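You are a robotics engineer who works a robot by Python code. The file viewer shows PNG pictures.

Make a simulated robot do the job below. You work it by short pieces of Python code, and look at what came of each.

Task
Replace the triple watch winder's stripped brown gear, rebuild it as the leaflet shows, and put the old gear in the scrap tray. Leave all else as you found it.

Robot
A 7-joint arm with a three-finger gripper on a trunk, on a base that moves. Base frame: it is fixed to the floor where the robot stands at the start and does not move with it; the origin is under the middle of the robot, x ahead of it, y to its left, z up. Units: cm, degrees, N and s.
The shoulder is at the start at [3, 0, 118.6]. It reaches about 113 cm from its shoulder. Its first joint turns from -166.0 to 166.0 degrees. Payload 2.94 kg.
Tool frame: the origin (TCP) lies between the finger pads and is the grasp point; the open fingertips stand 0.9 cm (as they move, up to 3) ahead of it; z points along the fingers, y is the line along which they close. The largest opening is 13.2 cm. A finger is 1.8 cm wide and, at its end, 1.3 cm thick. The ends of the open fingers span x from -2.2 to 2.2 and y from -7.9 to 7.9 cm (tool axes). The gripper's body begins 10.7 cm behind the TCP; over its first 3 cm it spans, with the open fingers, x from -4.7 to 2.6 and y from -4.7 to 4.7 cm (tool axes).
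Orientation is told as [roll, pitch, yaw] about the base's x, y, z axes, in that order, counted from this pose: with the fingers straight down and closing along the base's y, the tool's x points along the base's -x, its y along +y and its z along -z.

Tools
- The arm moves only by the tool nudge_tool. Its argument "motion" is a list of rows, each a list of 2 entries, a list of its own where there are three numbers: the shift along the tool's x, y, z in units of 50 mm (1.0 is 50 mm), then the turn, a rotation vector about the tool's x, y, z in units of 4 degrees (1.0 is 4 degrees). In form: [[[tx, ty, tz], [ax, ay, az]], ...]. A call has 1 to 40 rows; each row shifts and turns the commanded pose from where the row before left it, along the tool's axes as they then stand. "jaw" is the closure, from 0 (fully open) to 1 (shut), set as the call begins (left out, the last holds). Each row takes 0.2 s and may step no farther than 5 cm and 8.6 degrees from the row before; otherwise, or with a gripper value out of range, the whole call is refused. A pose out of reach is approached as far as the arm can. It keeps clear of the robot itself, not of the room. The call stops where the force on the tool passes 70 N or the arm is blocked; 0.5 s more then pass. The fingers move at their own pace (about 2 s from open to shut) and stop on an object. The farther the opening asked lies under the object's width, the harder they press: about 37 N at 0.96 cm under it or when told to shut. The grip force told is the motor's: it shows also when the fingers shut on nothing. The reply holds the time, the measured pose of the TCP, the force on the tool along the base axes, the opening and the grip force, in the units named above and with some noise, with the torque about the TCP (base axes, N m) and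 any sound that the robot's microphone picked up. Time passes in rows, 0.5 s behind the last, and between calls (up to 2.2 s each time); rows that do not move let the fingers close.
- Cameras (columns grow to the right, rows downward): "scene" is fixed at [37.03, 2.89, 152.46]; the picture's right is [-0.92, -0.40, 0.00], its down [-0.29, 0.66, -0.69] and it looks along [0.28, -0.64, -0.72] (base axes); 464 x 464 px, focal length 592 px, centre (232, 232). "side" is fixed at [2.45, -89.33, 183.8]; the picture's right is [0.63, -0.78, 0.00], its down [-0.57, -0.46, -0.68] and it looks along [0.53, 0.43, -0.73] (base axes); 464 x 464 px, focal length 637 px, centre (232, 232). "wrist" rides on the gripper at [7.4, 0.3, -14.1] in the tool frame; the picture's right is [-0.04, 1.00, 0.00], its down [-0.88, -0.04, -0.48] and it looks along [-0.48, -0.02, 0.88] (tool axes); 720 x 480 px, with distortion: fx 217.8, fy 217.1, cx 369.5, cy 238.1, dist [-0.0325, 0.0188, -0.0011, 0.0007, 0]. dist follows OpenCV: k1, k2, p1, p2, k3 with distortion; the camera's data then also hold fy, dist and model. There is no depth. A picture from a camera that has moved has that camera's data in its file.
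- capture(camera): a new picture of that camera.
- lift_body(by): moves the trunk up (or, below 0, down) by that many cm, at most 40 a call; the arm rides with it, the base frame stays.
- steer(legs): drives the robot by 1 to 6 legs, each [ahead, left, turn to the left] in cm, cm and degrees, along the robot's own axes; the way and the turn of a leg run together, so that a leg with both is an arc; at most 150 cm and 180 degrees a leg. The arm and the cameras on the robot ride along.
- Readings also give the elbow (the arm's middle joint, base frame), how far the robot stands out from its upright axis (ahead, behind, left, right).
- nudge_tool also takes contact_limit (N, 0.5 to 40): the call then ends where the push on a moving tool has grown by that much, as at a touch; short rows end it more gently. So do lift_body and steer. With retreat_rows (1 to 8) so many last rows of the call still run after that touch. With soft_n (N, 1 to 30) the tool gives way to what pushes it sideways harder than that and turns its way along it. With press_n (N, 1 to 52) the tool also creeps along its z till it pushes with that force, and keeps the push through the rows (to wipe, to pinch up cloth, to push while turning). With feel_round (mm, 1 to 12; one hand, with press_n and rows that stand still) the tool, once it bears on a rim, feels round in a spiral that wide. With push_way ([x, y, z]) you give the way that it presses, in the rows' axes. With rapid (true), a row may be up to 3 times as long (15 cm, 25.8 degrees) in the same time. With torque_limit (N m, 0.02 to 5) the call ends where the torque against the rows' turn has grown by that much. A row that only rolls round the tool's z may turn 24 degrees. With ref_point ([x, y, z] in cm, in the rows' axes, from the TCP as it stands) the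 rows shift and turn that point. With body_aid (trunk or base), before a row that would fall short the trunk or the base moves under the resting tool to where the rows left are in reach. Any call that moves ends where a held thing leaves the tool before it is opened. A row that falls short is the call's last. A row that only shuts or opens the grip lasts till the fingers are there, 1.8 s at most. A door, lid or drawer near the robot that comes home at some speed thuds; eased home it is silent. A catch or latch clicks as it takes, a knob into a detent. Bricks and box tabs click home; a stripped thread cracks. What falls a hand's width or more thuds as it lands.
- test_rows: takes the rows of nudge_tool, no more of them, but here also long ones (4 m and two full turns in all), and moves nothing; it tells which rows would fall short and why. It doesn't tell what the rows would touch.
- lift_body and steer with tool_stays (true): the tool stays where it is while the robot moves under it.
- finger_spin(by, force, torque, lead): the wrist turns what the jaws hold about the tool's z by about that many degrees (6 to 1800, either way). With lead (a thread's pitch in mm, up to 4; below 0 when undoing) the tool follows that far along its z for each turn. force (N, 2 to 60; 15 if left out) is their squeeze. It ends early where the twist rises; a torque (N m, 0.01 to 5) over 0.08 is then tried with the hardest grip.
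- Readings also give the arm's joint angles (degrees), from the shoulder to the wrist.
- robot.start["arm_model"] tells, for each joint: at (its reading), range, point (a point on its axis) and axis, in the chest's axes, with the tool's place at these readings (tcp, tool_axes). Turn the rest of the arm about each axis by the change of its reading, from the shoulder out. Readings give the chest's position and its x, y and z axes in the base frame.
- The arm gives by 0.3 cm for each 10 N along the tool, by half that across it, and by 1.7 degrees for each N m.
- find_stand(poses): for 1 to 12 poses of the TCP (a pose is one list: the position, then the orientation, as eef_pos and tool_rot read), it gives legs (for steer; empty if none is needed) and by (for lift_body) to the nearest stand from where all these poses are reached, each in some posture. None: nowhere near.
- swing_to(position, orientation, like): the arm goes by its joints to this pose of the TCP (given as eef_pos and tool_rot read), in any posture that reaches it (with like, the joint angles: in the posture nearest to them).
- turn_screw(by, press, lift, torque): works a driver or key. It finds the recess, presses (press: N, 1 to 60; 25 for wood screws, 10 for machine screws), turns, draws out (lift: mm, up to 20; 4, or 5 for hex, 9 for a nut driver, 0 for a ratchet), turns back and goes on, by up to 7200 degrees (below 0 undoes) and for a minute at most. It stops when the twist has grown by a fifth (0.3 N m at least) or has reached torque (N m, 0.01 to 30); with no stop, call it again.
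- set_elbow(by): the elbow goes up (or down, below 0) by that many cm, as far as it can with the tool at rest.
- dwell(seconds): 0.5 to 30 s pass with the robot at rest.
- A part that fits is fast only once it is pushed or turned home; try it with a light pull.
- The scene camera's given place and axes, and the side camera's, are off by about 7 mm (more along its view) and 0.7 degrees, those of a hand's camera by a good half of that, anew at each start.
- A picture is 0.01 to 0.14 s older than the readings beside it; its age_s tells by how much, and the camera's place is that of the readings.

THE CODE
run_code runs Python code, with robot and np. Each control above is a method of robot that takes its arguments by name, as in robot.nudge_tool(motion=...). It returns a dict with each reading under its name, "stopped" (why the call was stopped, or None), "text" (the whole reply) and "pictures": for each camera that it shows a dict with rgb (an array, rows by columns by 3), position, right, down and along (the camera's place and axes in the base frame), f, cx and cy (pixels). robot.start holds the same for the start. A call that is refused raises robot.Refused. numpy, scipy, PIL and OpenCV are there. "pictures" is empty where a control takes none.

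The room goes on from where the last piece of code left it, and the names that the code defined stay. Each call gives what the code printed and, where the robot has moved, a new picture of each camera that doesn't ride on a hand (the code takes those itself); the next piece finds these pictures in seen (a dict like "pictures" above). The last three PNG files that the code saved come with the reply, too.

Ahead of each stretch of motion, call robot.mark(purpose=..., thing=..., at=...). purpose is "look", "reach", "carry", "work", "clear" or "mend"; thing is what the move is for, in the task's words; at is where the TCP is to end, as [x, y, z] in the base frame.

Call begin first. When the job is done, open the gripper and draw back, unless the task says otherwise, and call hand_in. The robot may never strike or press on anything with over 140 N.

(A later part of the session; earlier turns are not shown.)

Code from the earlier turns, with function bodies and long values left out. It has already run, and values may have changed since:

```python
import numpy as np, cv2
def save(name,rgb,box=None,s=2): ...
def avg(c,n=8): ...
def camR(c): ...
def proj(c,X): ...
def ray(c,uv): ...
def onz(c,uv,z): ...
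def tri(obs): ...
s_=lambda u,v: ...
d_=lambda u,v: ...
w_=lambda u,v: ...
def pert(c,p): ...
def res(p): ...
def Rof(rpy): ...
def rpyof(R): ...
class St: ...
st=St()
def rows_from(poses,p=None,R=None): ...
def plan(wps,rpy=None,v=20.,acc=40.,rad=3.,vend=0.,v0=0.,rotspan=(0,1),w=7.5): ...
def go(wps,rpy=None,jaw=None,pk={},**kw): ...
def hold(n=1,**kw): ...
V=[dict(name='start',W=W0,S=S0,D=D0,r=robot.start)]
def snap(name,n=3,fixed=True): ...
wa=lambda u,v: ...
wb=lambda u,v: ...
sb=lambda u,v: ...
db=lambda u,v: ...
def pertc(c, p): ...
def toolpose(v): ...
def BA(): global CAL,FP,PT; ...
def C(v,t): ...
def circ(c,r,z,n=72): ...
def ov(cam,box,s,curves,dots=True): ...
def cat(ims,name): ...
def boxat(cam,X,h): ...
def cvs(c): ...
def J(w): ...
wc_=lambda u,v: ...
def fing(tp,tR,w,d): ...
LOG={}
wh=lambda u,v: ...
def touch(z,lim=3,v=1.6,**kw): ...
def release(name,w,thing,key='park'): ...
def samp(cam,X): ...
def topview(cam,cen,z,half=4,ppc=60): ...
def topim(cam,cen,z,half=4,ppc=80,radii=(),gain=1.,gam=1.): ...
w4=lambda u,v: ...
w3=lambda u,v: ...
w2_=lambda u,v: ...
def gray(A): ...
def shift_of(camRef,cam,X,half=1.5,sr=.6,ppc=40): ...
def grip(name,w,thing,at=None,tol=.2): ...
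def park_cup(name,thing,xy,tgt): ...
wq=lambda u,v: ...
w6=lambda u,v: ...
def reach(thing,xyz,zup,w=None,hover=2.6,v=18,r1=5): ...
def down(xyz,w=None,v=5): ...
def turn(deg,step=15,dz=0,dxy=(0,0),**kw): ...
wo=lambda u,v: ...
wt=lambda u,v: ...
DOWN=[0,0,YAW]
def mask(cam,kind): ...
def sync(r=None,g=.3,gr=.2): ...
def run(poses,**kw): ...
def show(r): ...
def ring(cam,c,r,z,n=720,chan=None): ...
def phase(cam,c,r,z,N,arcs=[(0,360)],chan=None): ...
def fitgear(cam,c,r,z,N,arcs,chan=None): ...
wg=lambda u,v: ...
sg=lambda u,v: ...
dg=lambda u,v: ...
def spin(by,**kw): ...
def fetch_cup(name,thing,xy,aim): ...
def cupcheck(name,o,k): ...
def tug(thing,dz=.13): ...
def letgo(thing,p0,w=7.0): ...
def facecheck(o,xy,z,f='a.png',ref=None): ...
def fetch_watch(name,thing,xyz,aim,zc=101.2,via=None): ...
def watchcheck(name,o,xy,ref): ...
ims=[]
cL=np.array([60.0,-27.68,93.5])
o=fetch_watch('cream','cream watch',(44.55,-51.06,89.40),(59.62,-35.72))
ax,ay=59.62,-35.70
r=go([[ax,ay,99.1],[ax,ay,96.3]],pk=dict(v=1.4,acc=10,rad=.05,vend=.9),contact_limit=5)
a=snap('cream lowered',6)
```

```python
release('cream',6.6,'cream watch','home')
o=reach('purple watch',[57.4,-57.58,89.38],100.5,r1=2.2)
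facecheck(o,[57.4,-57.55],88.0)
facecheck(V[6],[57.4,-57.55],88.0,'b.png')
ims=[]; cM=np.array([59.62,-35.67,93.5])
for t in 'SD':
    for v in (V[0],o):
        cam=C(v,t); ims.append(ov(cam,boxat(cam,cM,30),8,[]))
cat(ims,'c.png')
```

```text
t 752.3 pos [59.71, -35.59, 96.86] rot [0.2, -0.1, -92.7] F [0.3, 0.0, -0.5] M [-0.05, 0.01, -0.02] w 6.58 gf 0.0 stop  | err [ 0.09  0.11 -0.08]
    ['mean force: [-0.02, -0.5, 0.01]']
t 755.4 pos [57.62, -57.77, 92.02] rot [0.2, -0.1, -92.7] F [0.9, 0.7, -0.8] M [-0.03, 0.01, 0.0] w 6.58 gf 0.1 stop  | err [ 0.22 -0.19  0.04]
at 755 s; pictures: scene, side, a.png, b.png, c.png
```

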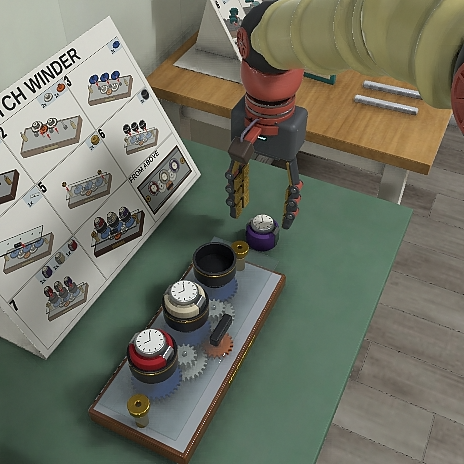

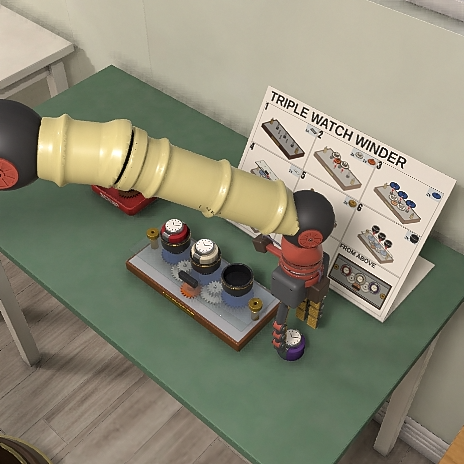

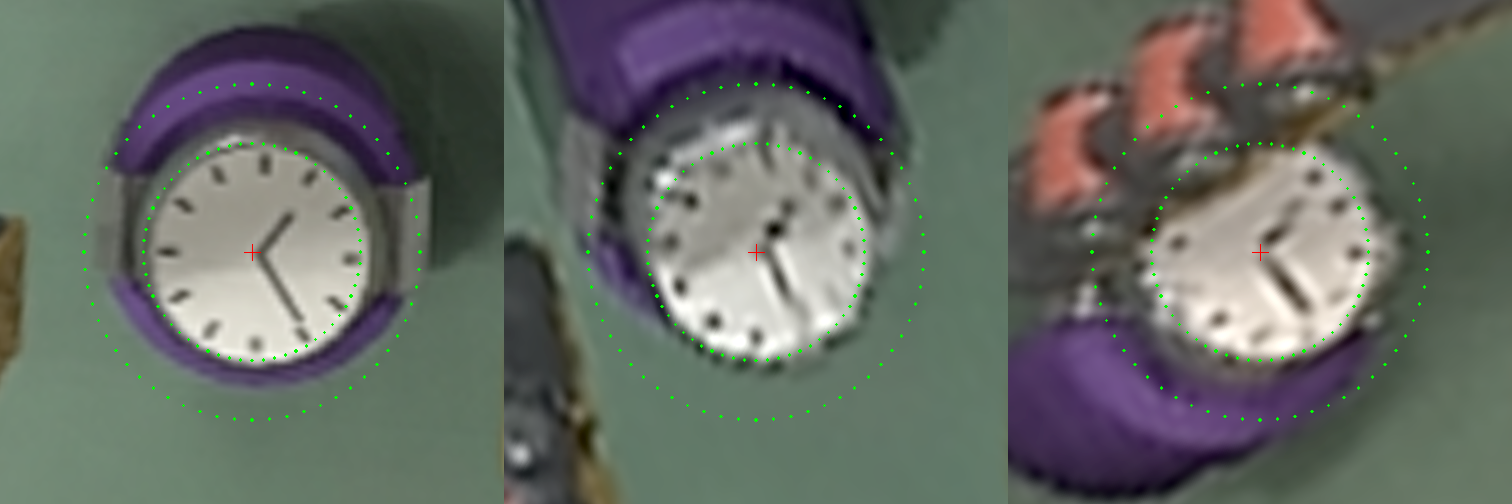

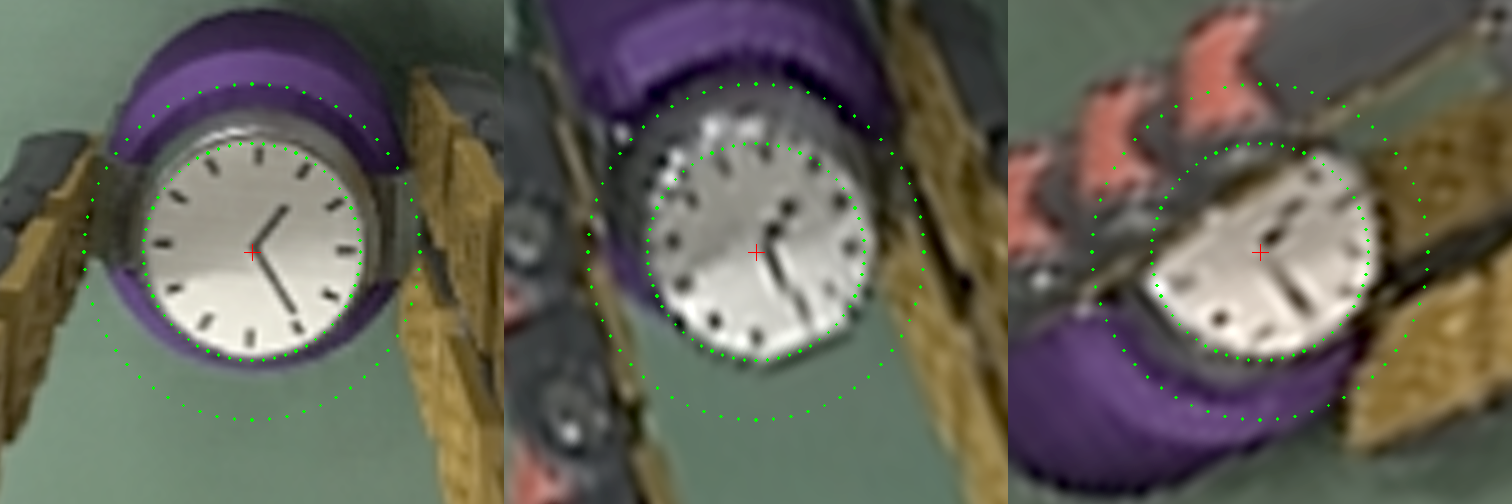

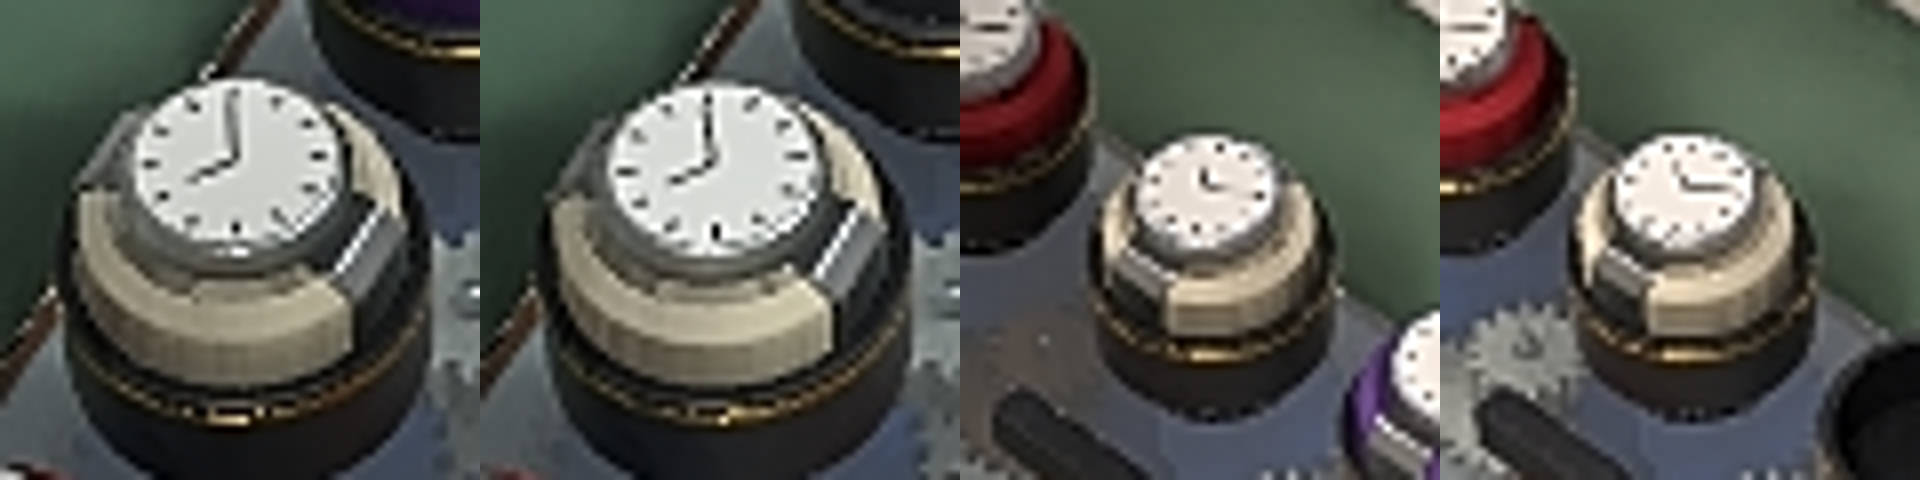

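```python
o=fetch_watch('purple','purple watch',(57.48,-57.62,89.40),(59.31,-43.77))
print(o['r']['eef_pos'],LOG['purple']['grip2']['eef_pos'])
watchcheck('purple',o,(59.25,-43.74),V[4])
```

```text
t 757.0 pos [57.33, -57.7, 89.25] rot [0.2, -0.1, -92.7] F [-0.4, -0.7, -0.3] M [0.0, 0.02, -0.02] w 6.58 gf 0.0 stop  | err [-0.15 -0.08 -0.15]
t 758.6 pos [57.37, -57.71, 89.24] rot [0.1, 0.0, -92.7] F [0.6, -0.3, 1.0] M [-0.03, -0.01, -0.01] w 4.9 gf 28.2 stop  | err [-0.11 -0.09 -0.16]
    ['mean force: [0.18, -0.05, 0.38]']
t 761.7 pos [59.18, -43.69, 99.36] rot [0.0, 0.1, -92.7] F [-0.6, 0.3, -0.9] M [0.02, 0.01, 0.02] w 4.9 gf 28.5 stop  | err [-0.13  0.08 -0.04]
[59.18, -43.69, 99.36] [57.37, -57.71, 89.24]
at 762 s; pictures: scene, side, a.png, b.png, c.png
```

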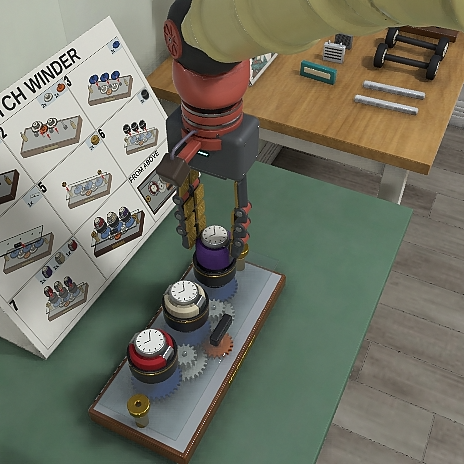

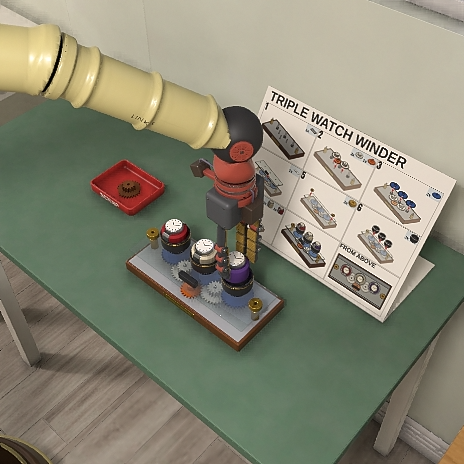

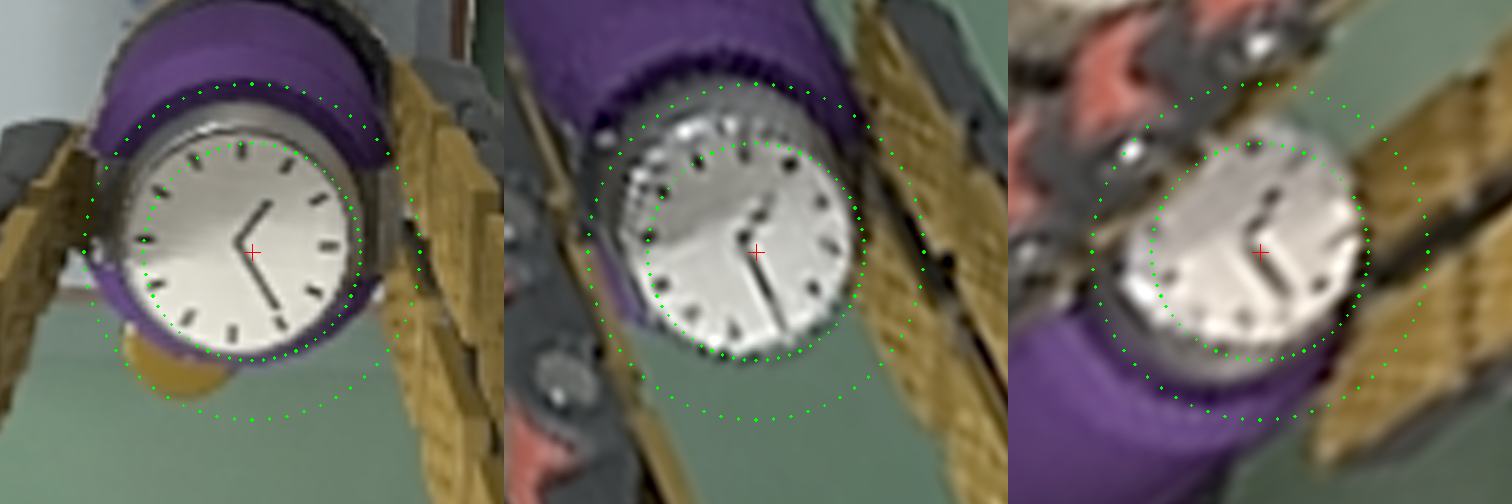

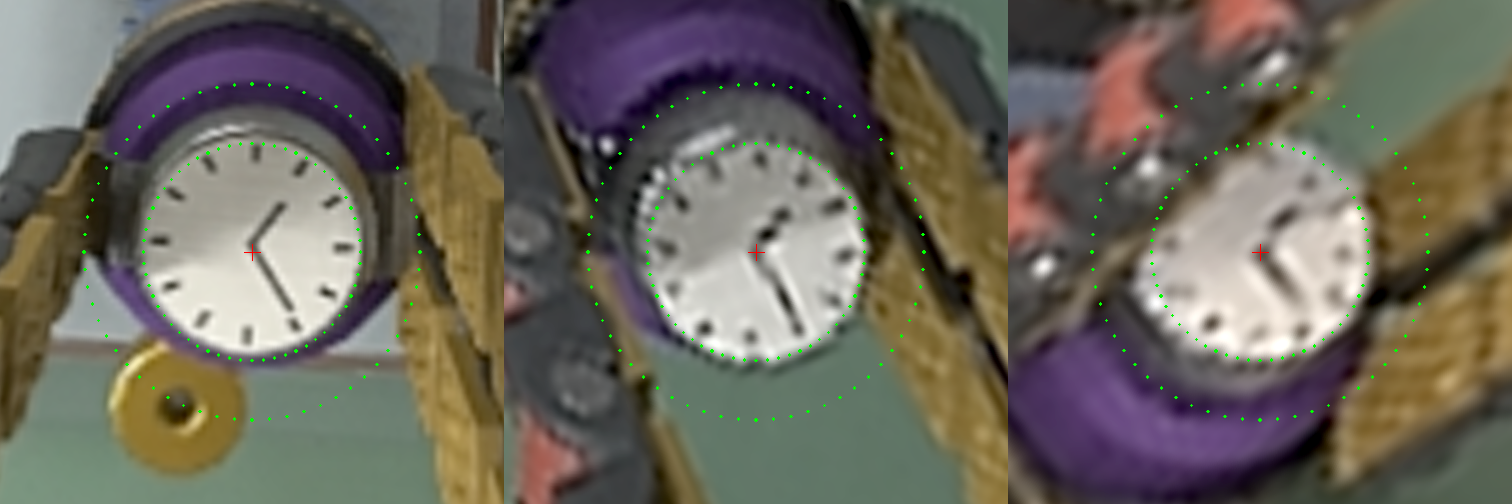

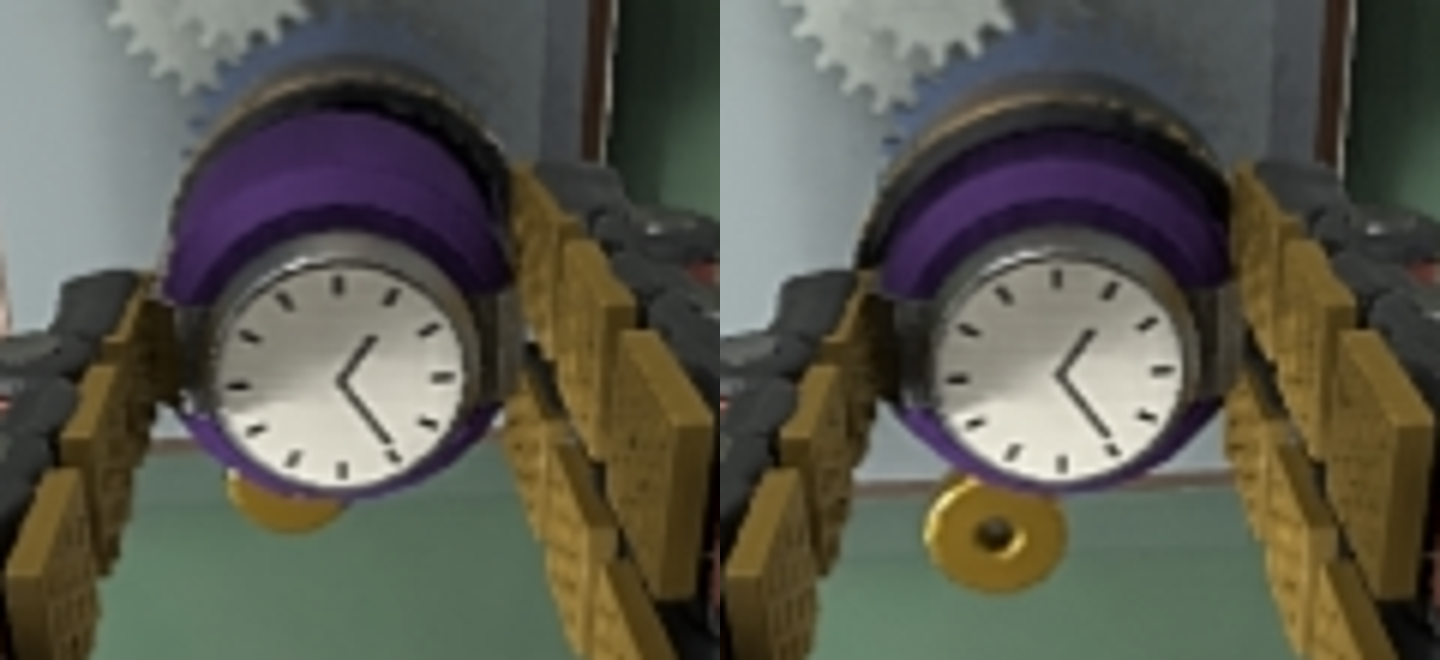

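```python
robot.mark(purpose='carry',thing='purple watch',at=[59.35,-43.78,96.65])
ax,ay=59.34,-43.77
r=go([[ax,ay,99.1],[ax,ay,96.15]],pk=dict(v=1.4,acc=10,rad=.05,vend=.9),contact_limit=5)
print(r['text'], st.p); a=snap('purple lowered',6)
watchcheck('purple',a,(59.25,-43.74),V[4])
```

```text
t 764.8 pos [59.29, -43.69, 96.56] rot [0.1, 0.1, -92.7] F [0.7, -1.3, 0.6] M [-0.04, -0.03, 0.01] w 4.9 gf 28.8 stop stopped in row 12: the force on the tool changed by as much as was ask | err [-0.05  0.08  0.  ]
clock: 764.8
eef_pos: [59.29, -43.69, 96.56]
tool_rot: [0.1, 0.1, -92.7]
contact_force: [0.7, -1.3, 0.6]
moment: [-0.04, -0.03, 0.01]
grip_width: 4.9
grip_force: 28.8
joint angles: [37.9, 35.9, 23.9, 65.5, 0.1, 54.3, 54.7]
elbow: [30.24, -21.29, 144.42]
joints allow a turn about the tool's z of: [110.0, -220.0]
trunk travel left (down, up): [-25.0, 29.0]
robot x, y, heading: [-0.05, -0.29, -0.3]
stands out: [65.8, 27.0, 27.0, 50.1]
chest position: [0.61, -0.43, 118.39]
chest axes: [[1.0, 0.0, -0.005], [0.0, 1.0, 0.0026], [0.005, -0.0026, 1.0]]
stopped in row 12: the force on the tool changed by as much as was asked; the commanded pose now lies on the row's line, as far along as the tool got [ 59.34 -43.77  96.56]
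at 765 s; pictures: scene, side, a.png, b.png, c.png
```

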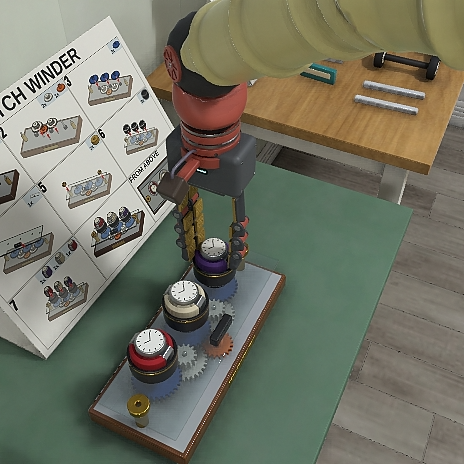

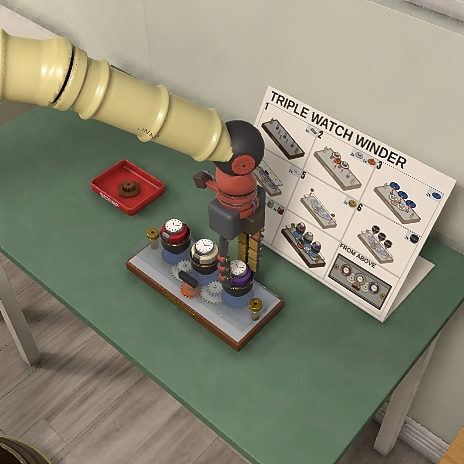

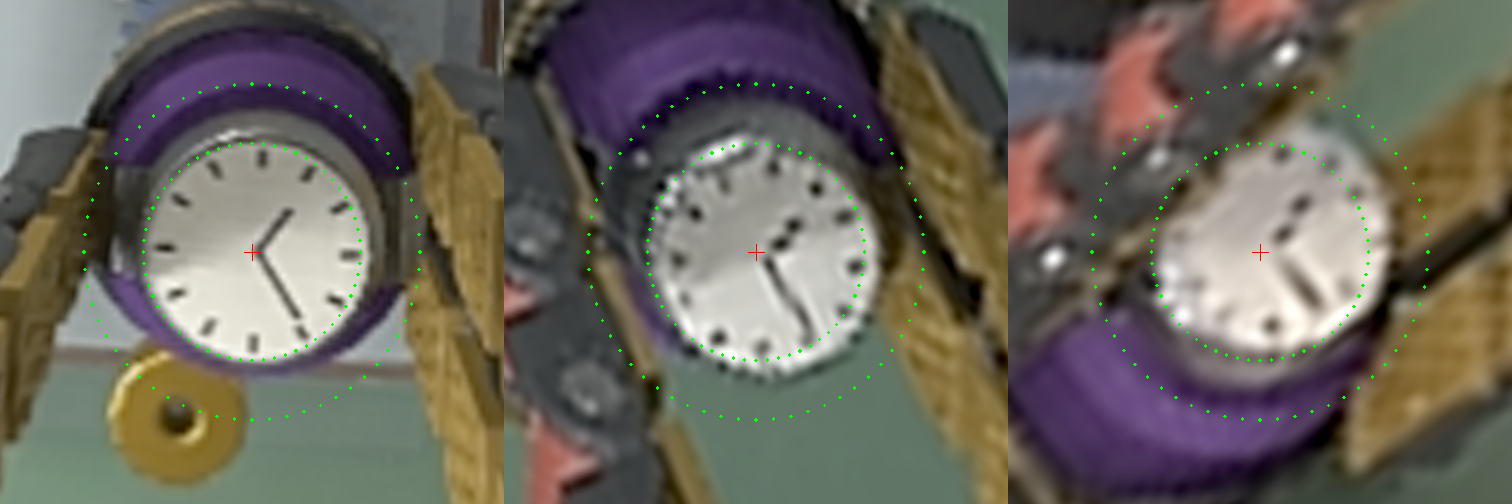

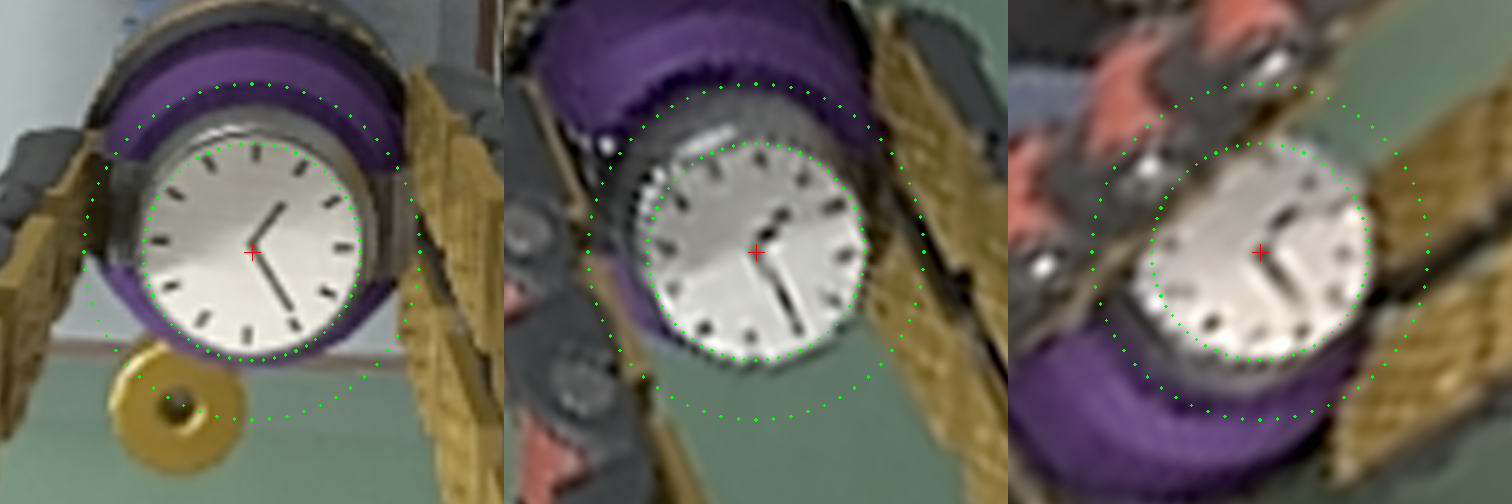

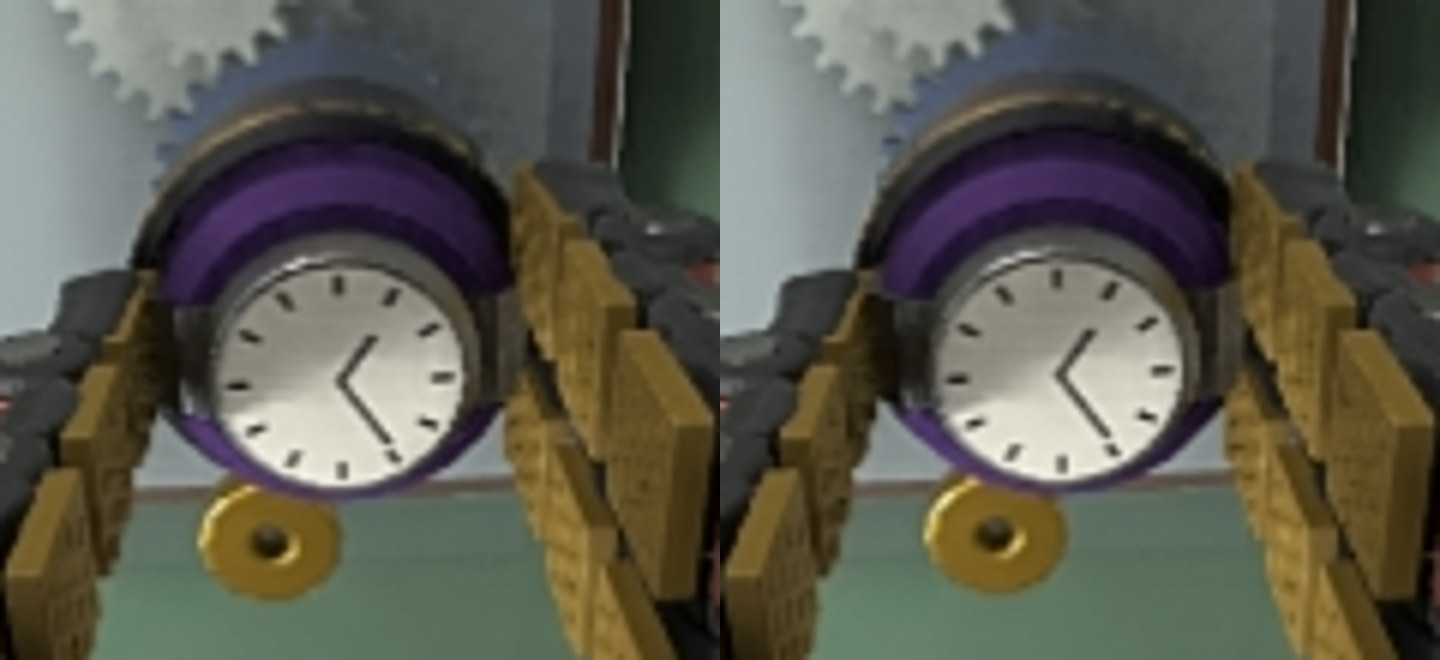

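```python
LOG['purple']['home']=np.array(st.last['eef_pos'])
robot.mark(purpose='clear',thing='purple watch',at=[38.0,-46.0,113.0])
r=hold(1,jaw=J(6.6)); sync(g=.5)
r=go([[st.p[0],st.p[1],109.0],[38.0,-46.0,113.0]],DOWN,jaw=0,pk=dict(v=18,acc=25,rad=[6]))
print(r['text'])
F=snap('final',16)
cat([ov(C(V[0],'D'),(120,200,300,355),5,[]),ov(C(F,'D'),(120,200,300,355),5,[])],'a.png')
cat([ov(C(V[0],'S'),(80,215,300,464),4,[]),ov(C(F,'S'),(80,215,300,464),4,[])],'b.png')
cat([ov(C(V[0],'D'),(0,0,464,464),2,[]),ov(C(F,'D'),(0,0,464,464),2,[])],'c.png')
```

```text
t 765.7 pos [59.41, -43.58, 96.77] rot [0.1, 0.1, -92.7] F [-0.2, 0.1, 0.1] M [0.0, 0.01, 0.01] w 6.61 gf 0.0 stop  | err [0.07 0.19 0.21]
    ['mean force: [0.01, -0.11, 0.06]']
t 768.8 pos [38.13, -46.01, 112.91] rot [0.2, 0.1, -92.7] F [0.0, 0.9, -0.1] M [0.04, 0.02, 0.05] w 13.2 gf 0.0 stop  | err [ 0.13 -0.01 -0.09]
clock: 768.8
eef_pos: [38.13, -46.01, 112.91]
tool_rot: [0.2, 0.1, -92.7]
contact_force: [0.0, 0.9, -0.1]
moment: [0.04, 0.02, 0.05]
grip_width: 13.2
grip_force: 0.0
joint angles: [52.9, 9.0, 24.8, 86.0, 0.2, 59.9, 39.6]
elbow: [14.73, -15.36, 157.1]
joints allow a turn about the tool's z of: [130.0, -210.0]
trunk travel left (down, up): [-25.0, 29.0]
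robot x, y, heading: [-0.05, -0.29, -0.3]
stands out: [46.9, 27.0, 27.0, 52.4]
chest position: [0.37, -0.21, 118.53]
chest axes: [[1.0, 0.0, -0.0029], [0.0, 1.0, 0.0023], [0.0029, -0.0023, 1.0]]
at 769 s; pictures: scene, side, a.png, b.png, c.png
```

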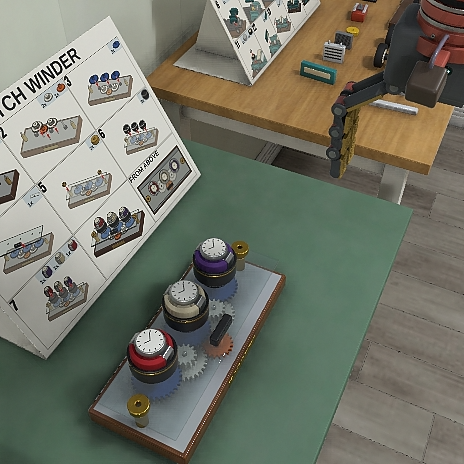

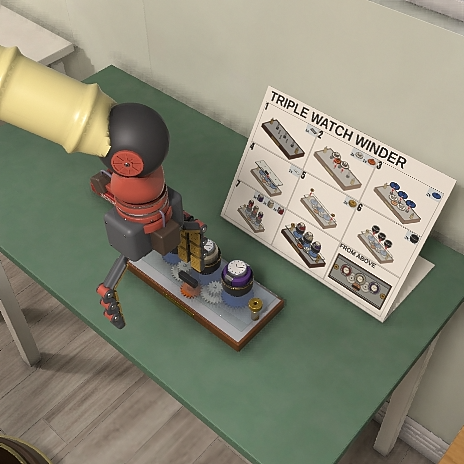

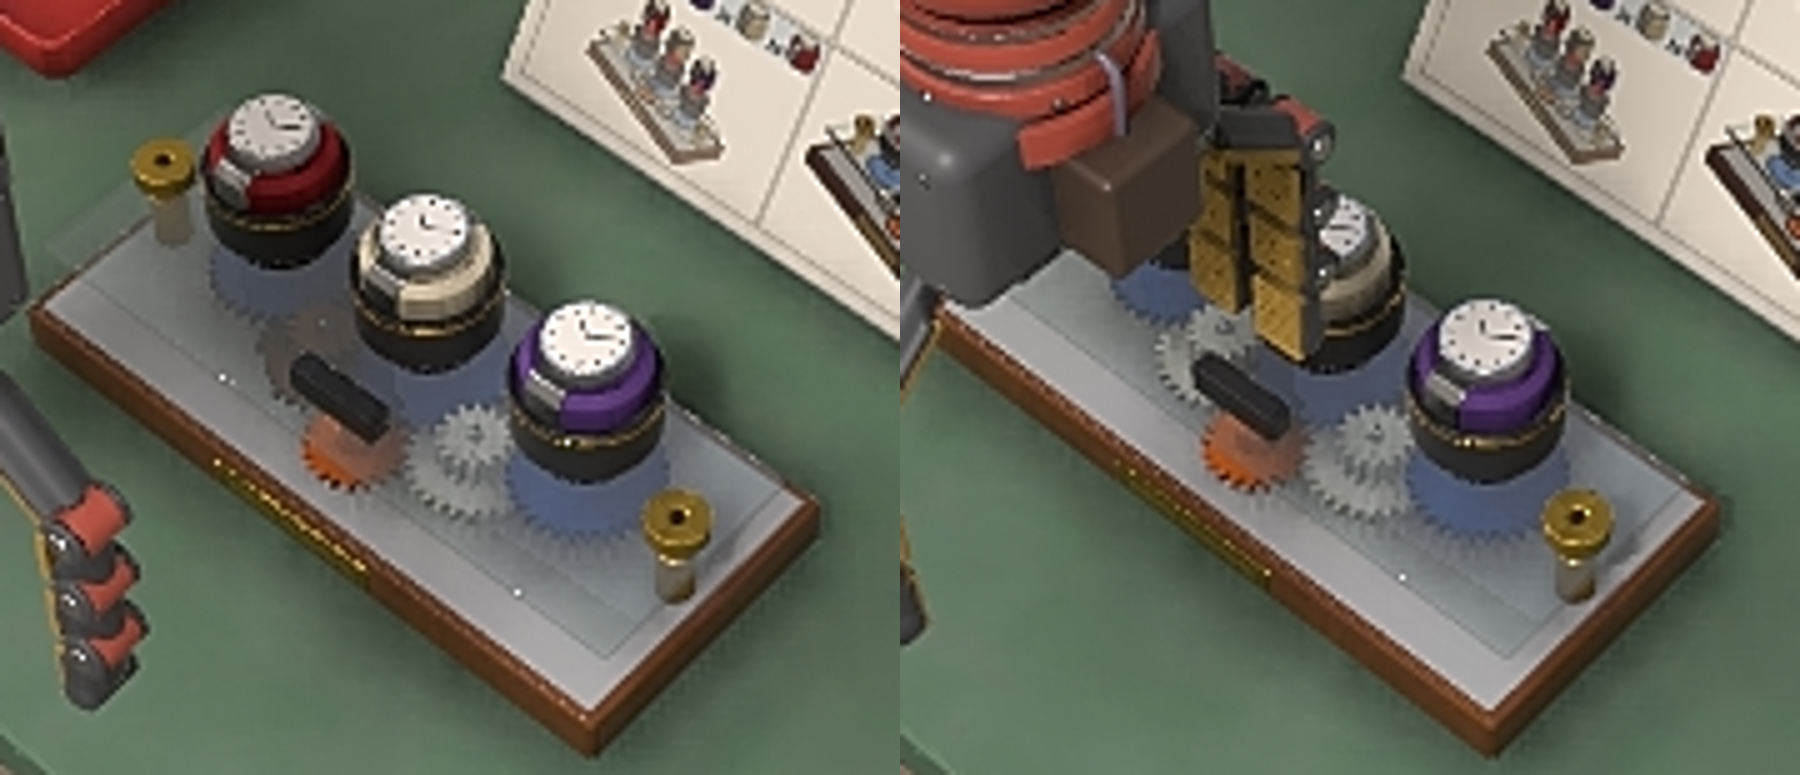

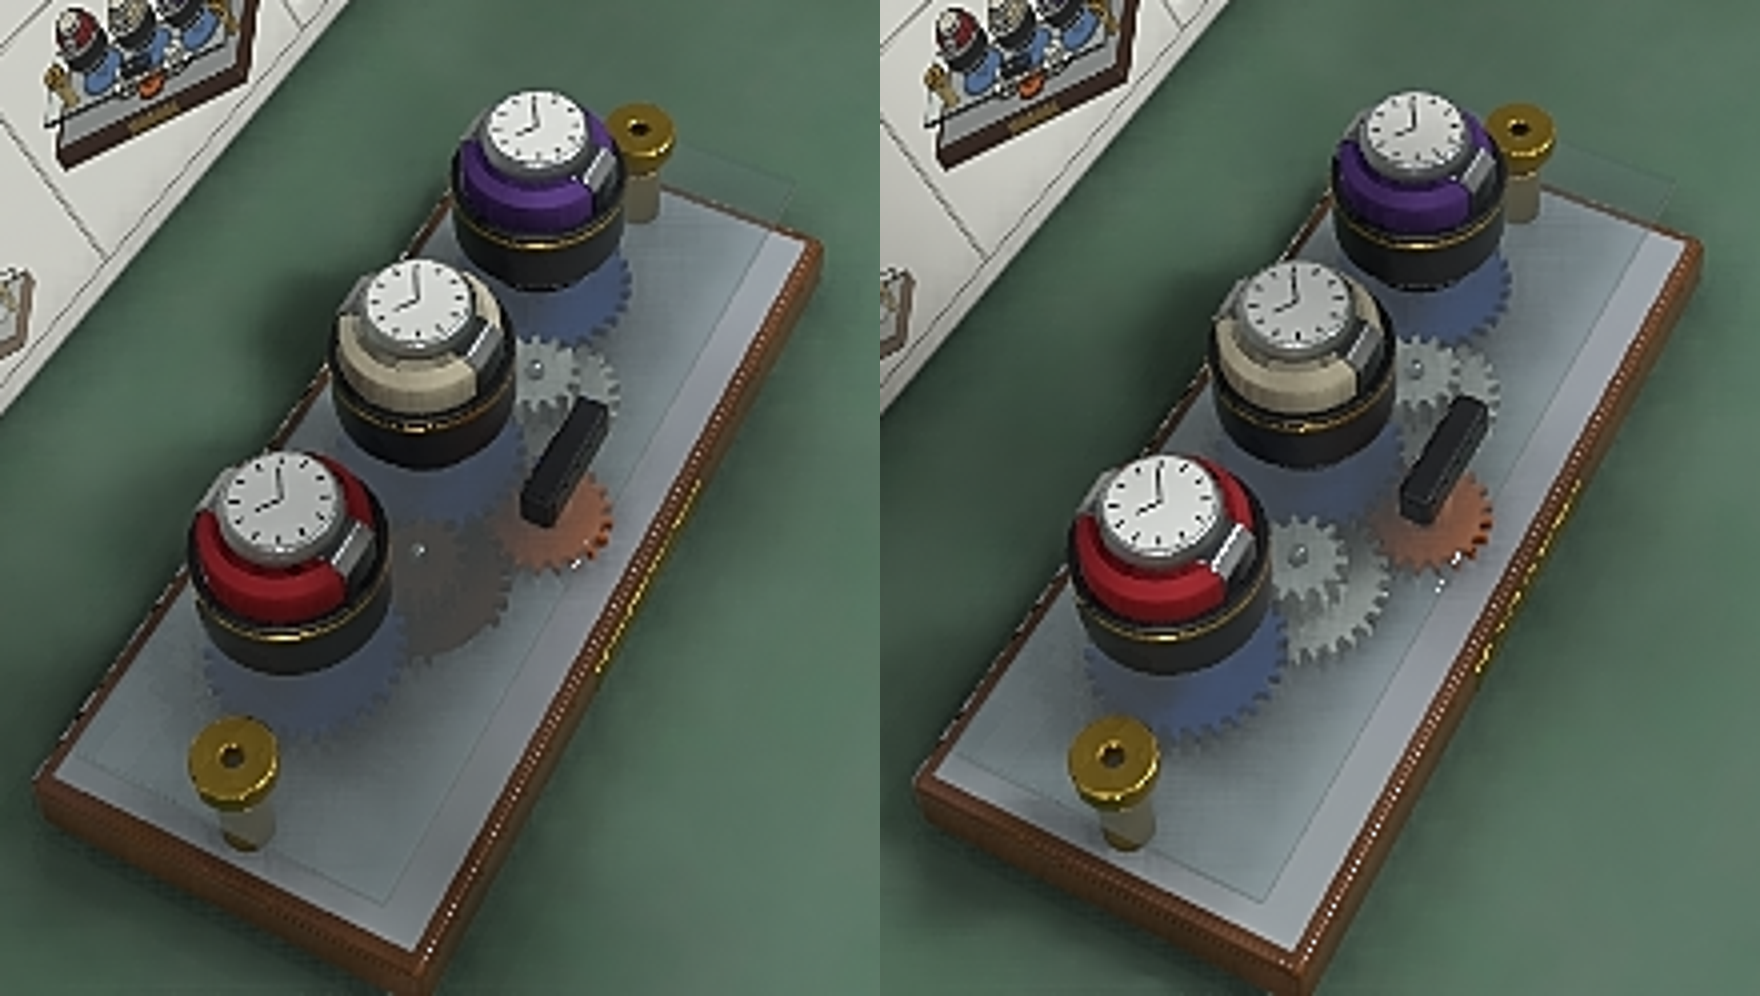

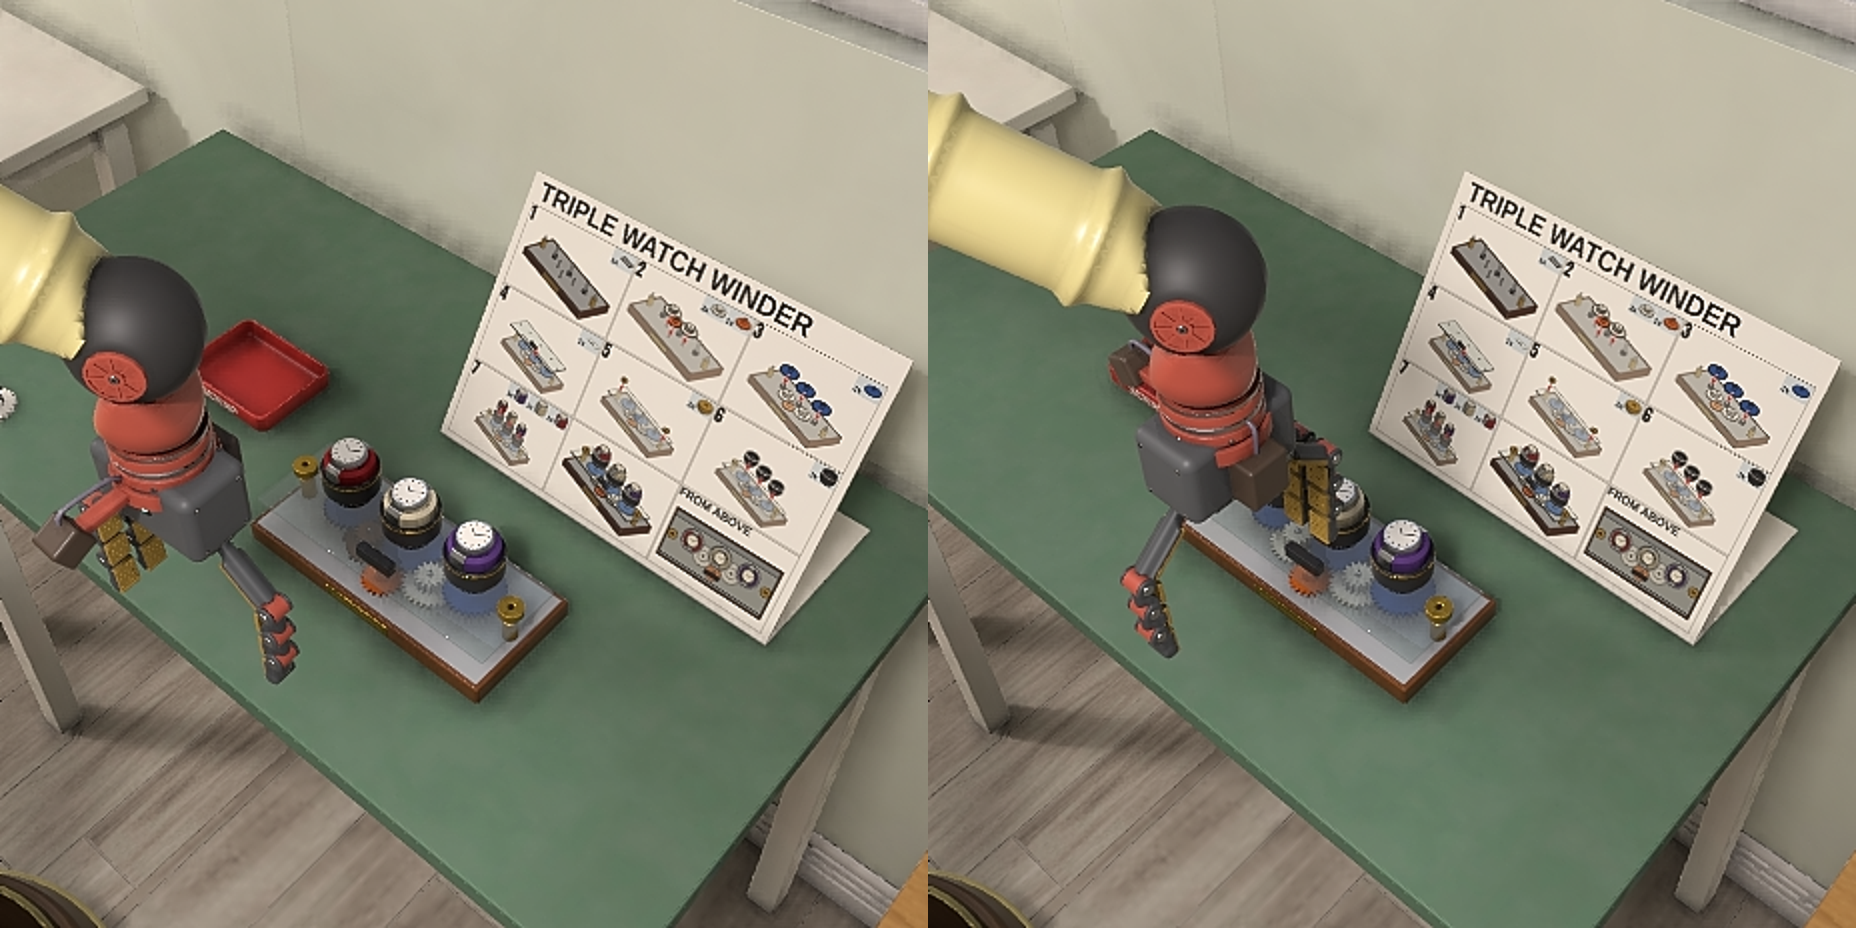

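Request:
hand_in()

```text
Handed in.
```

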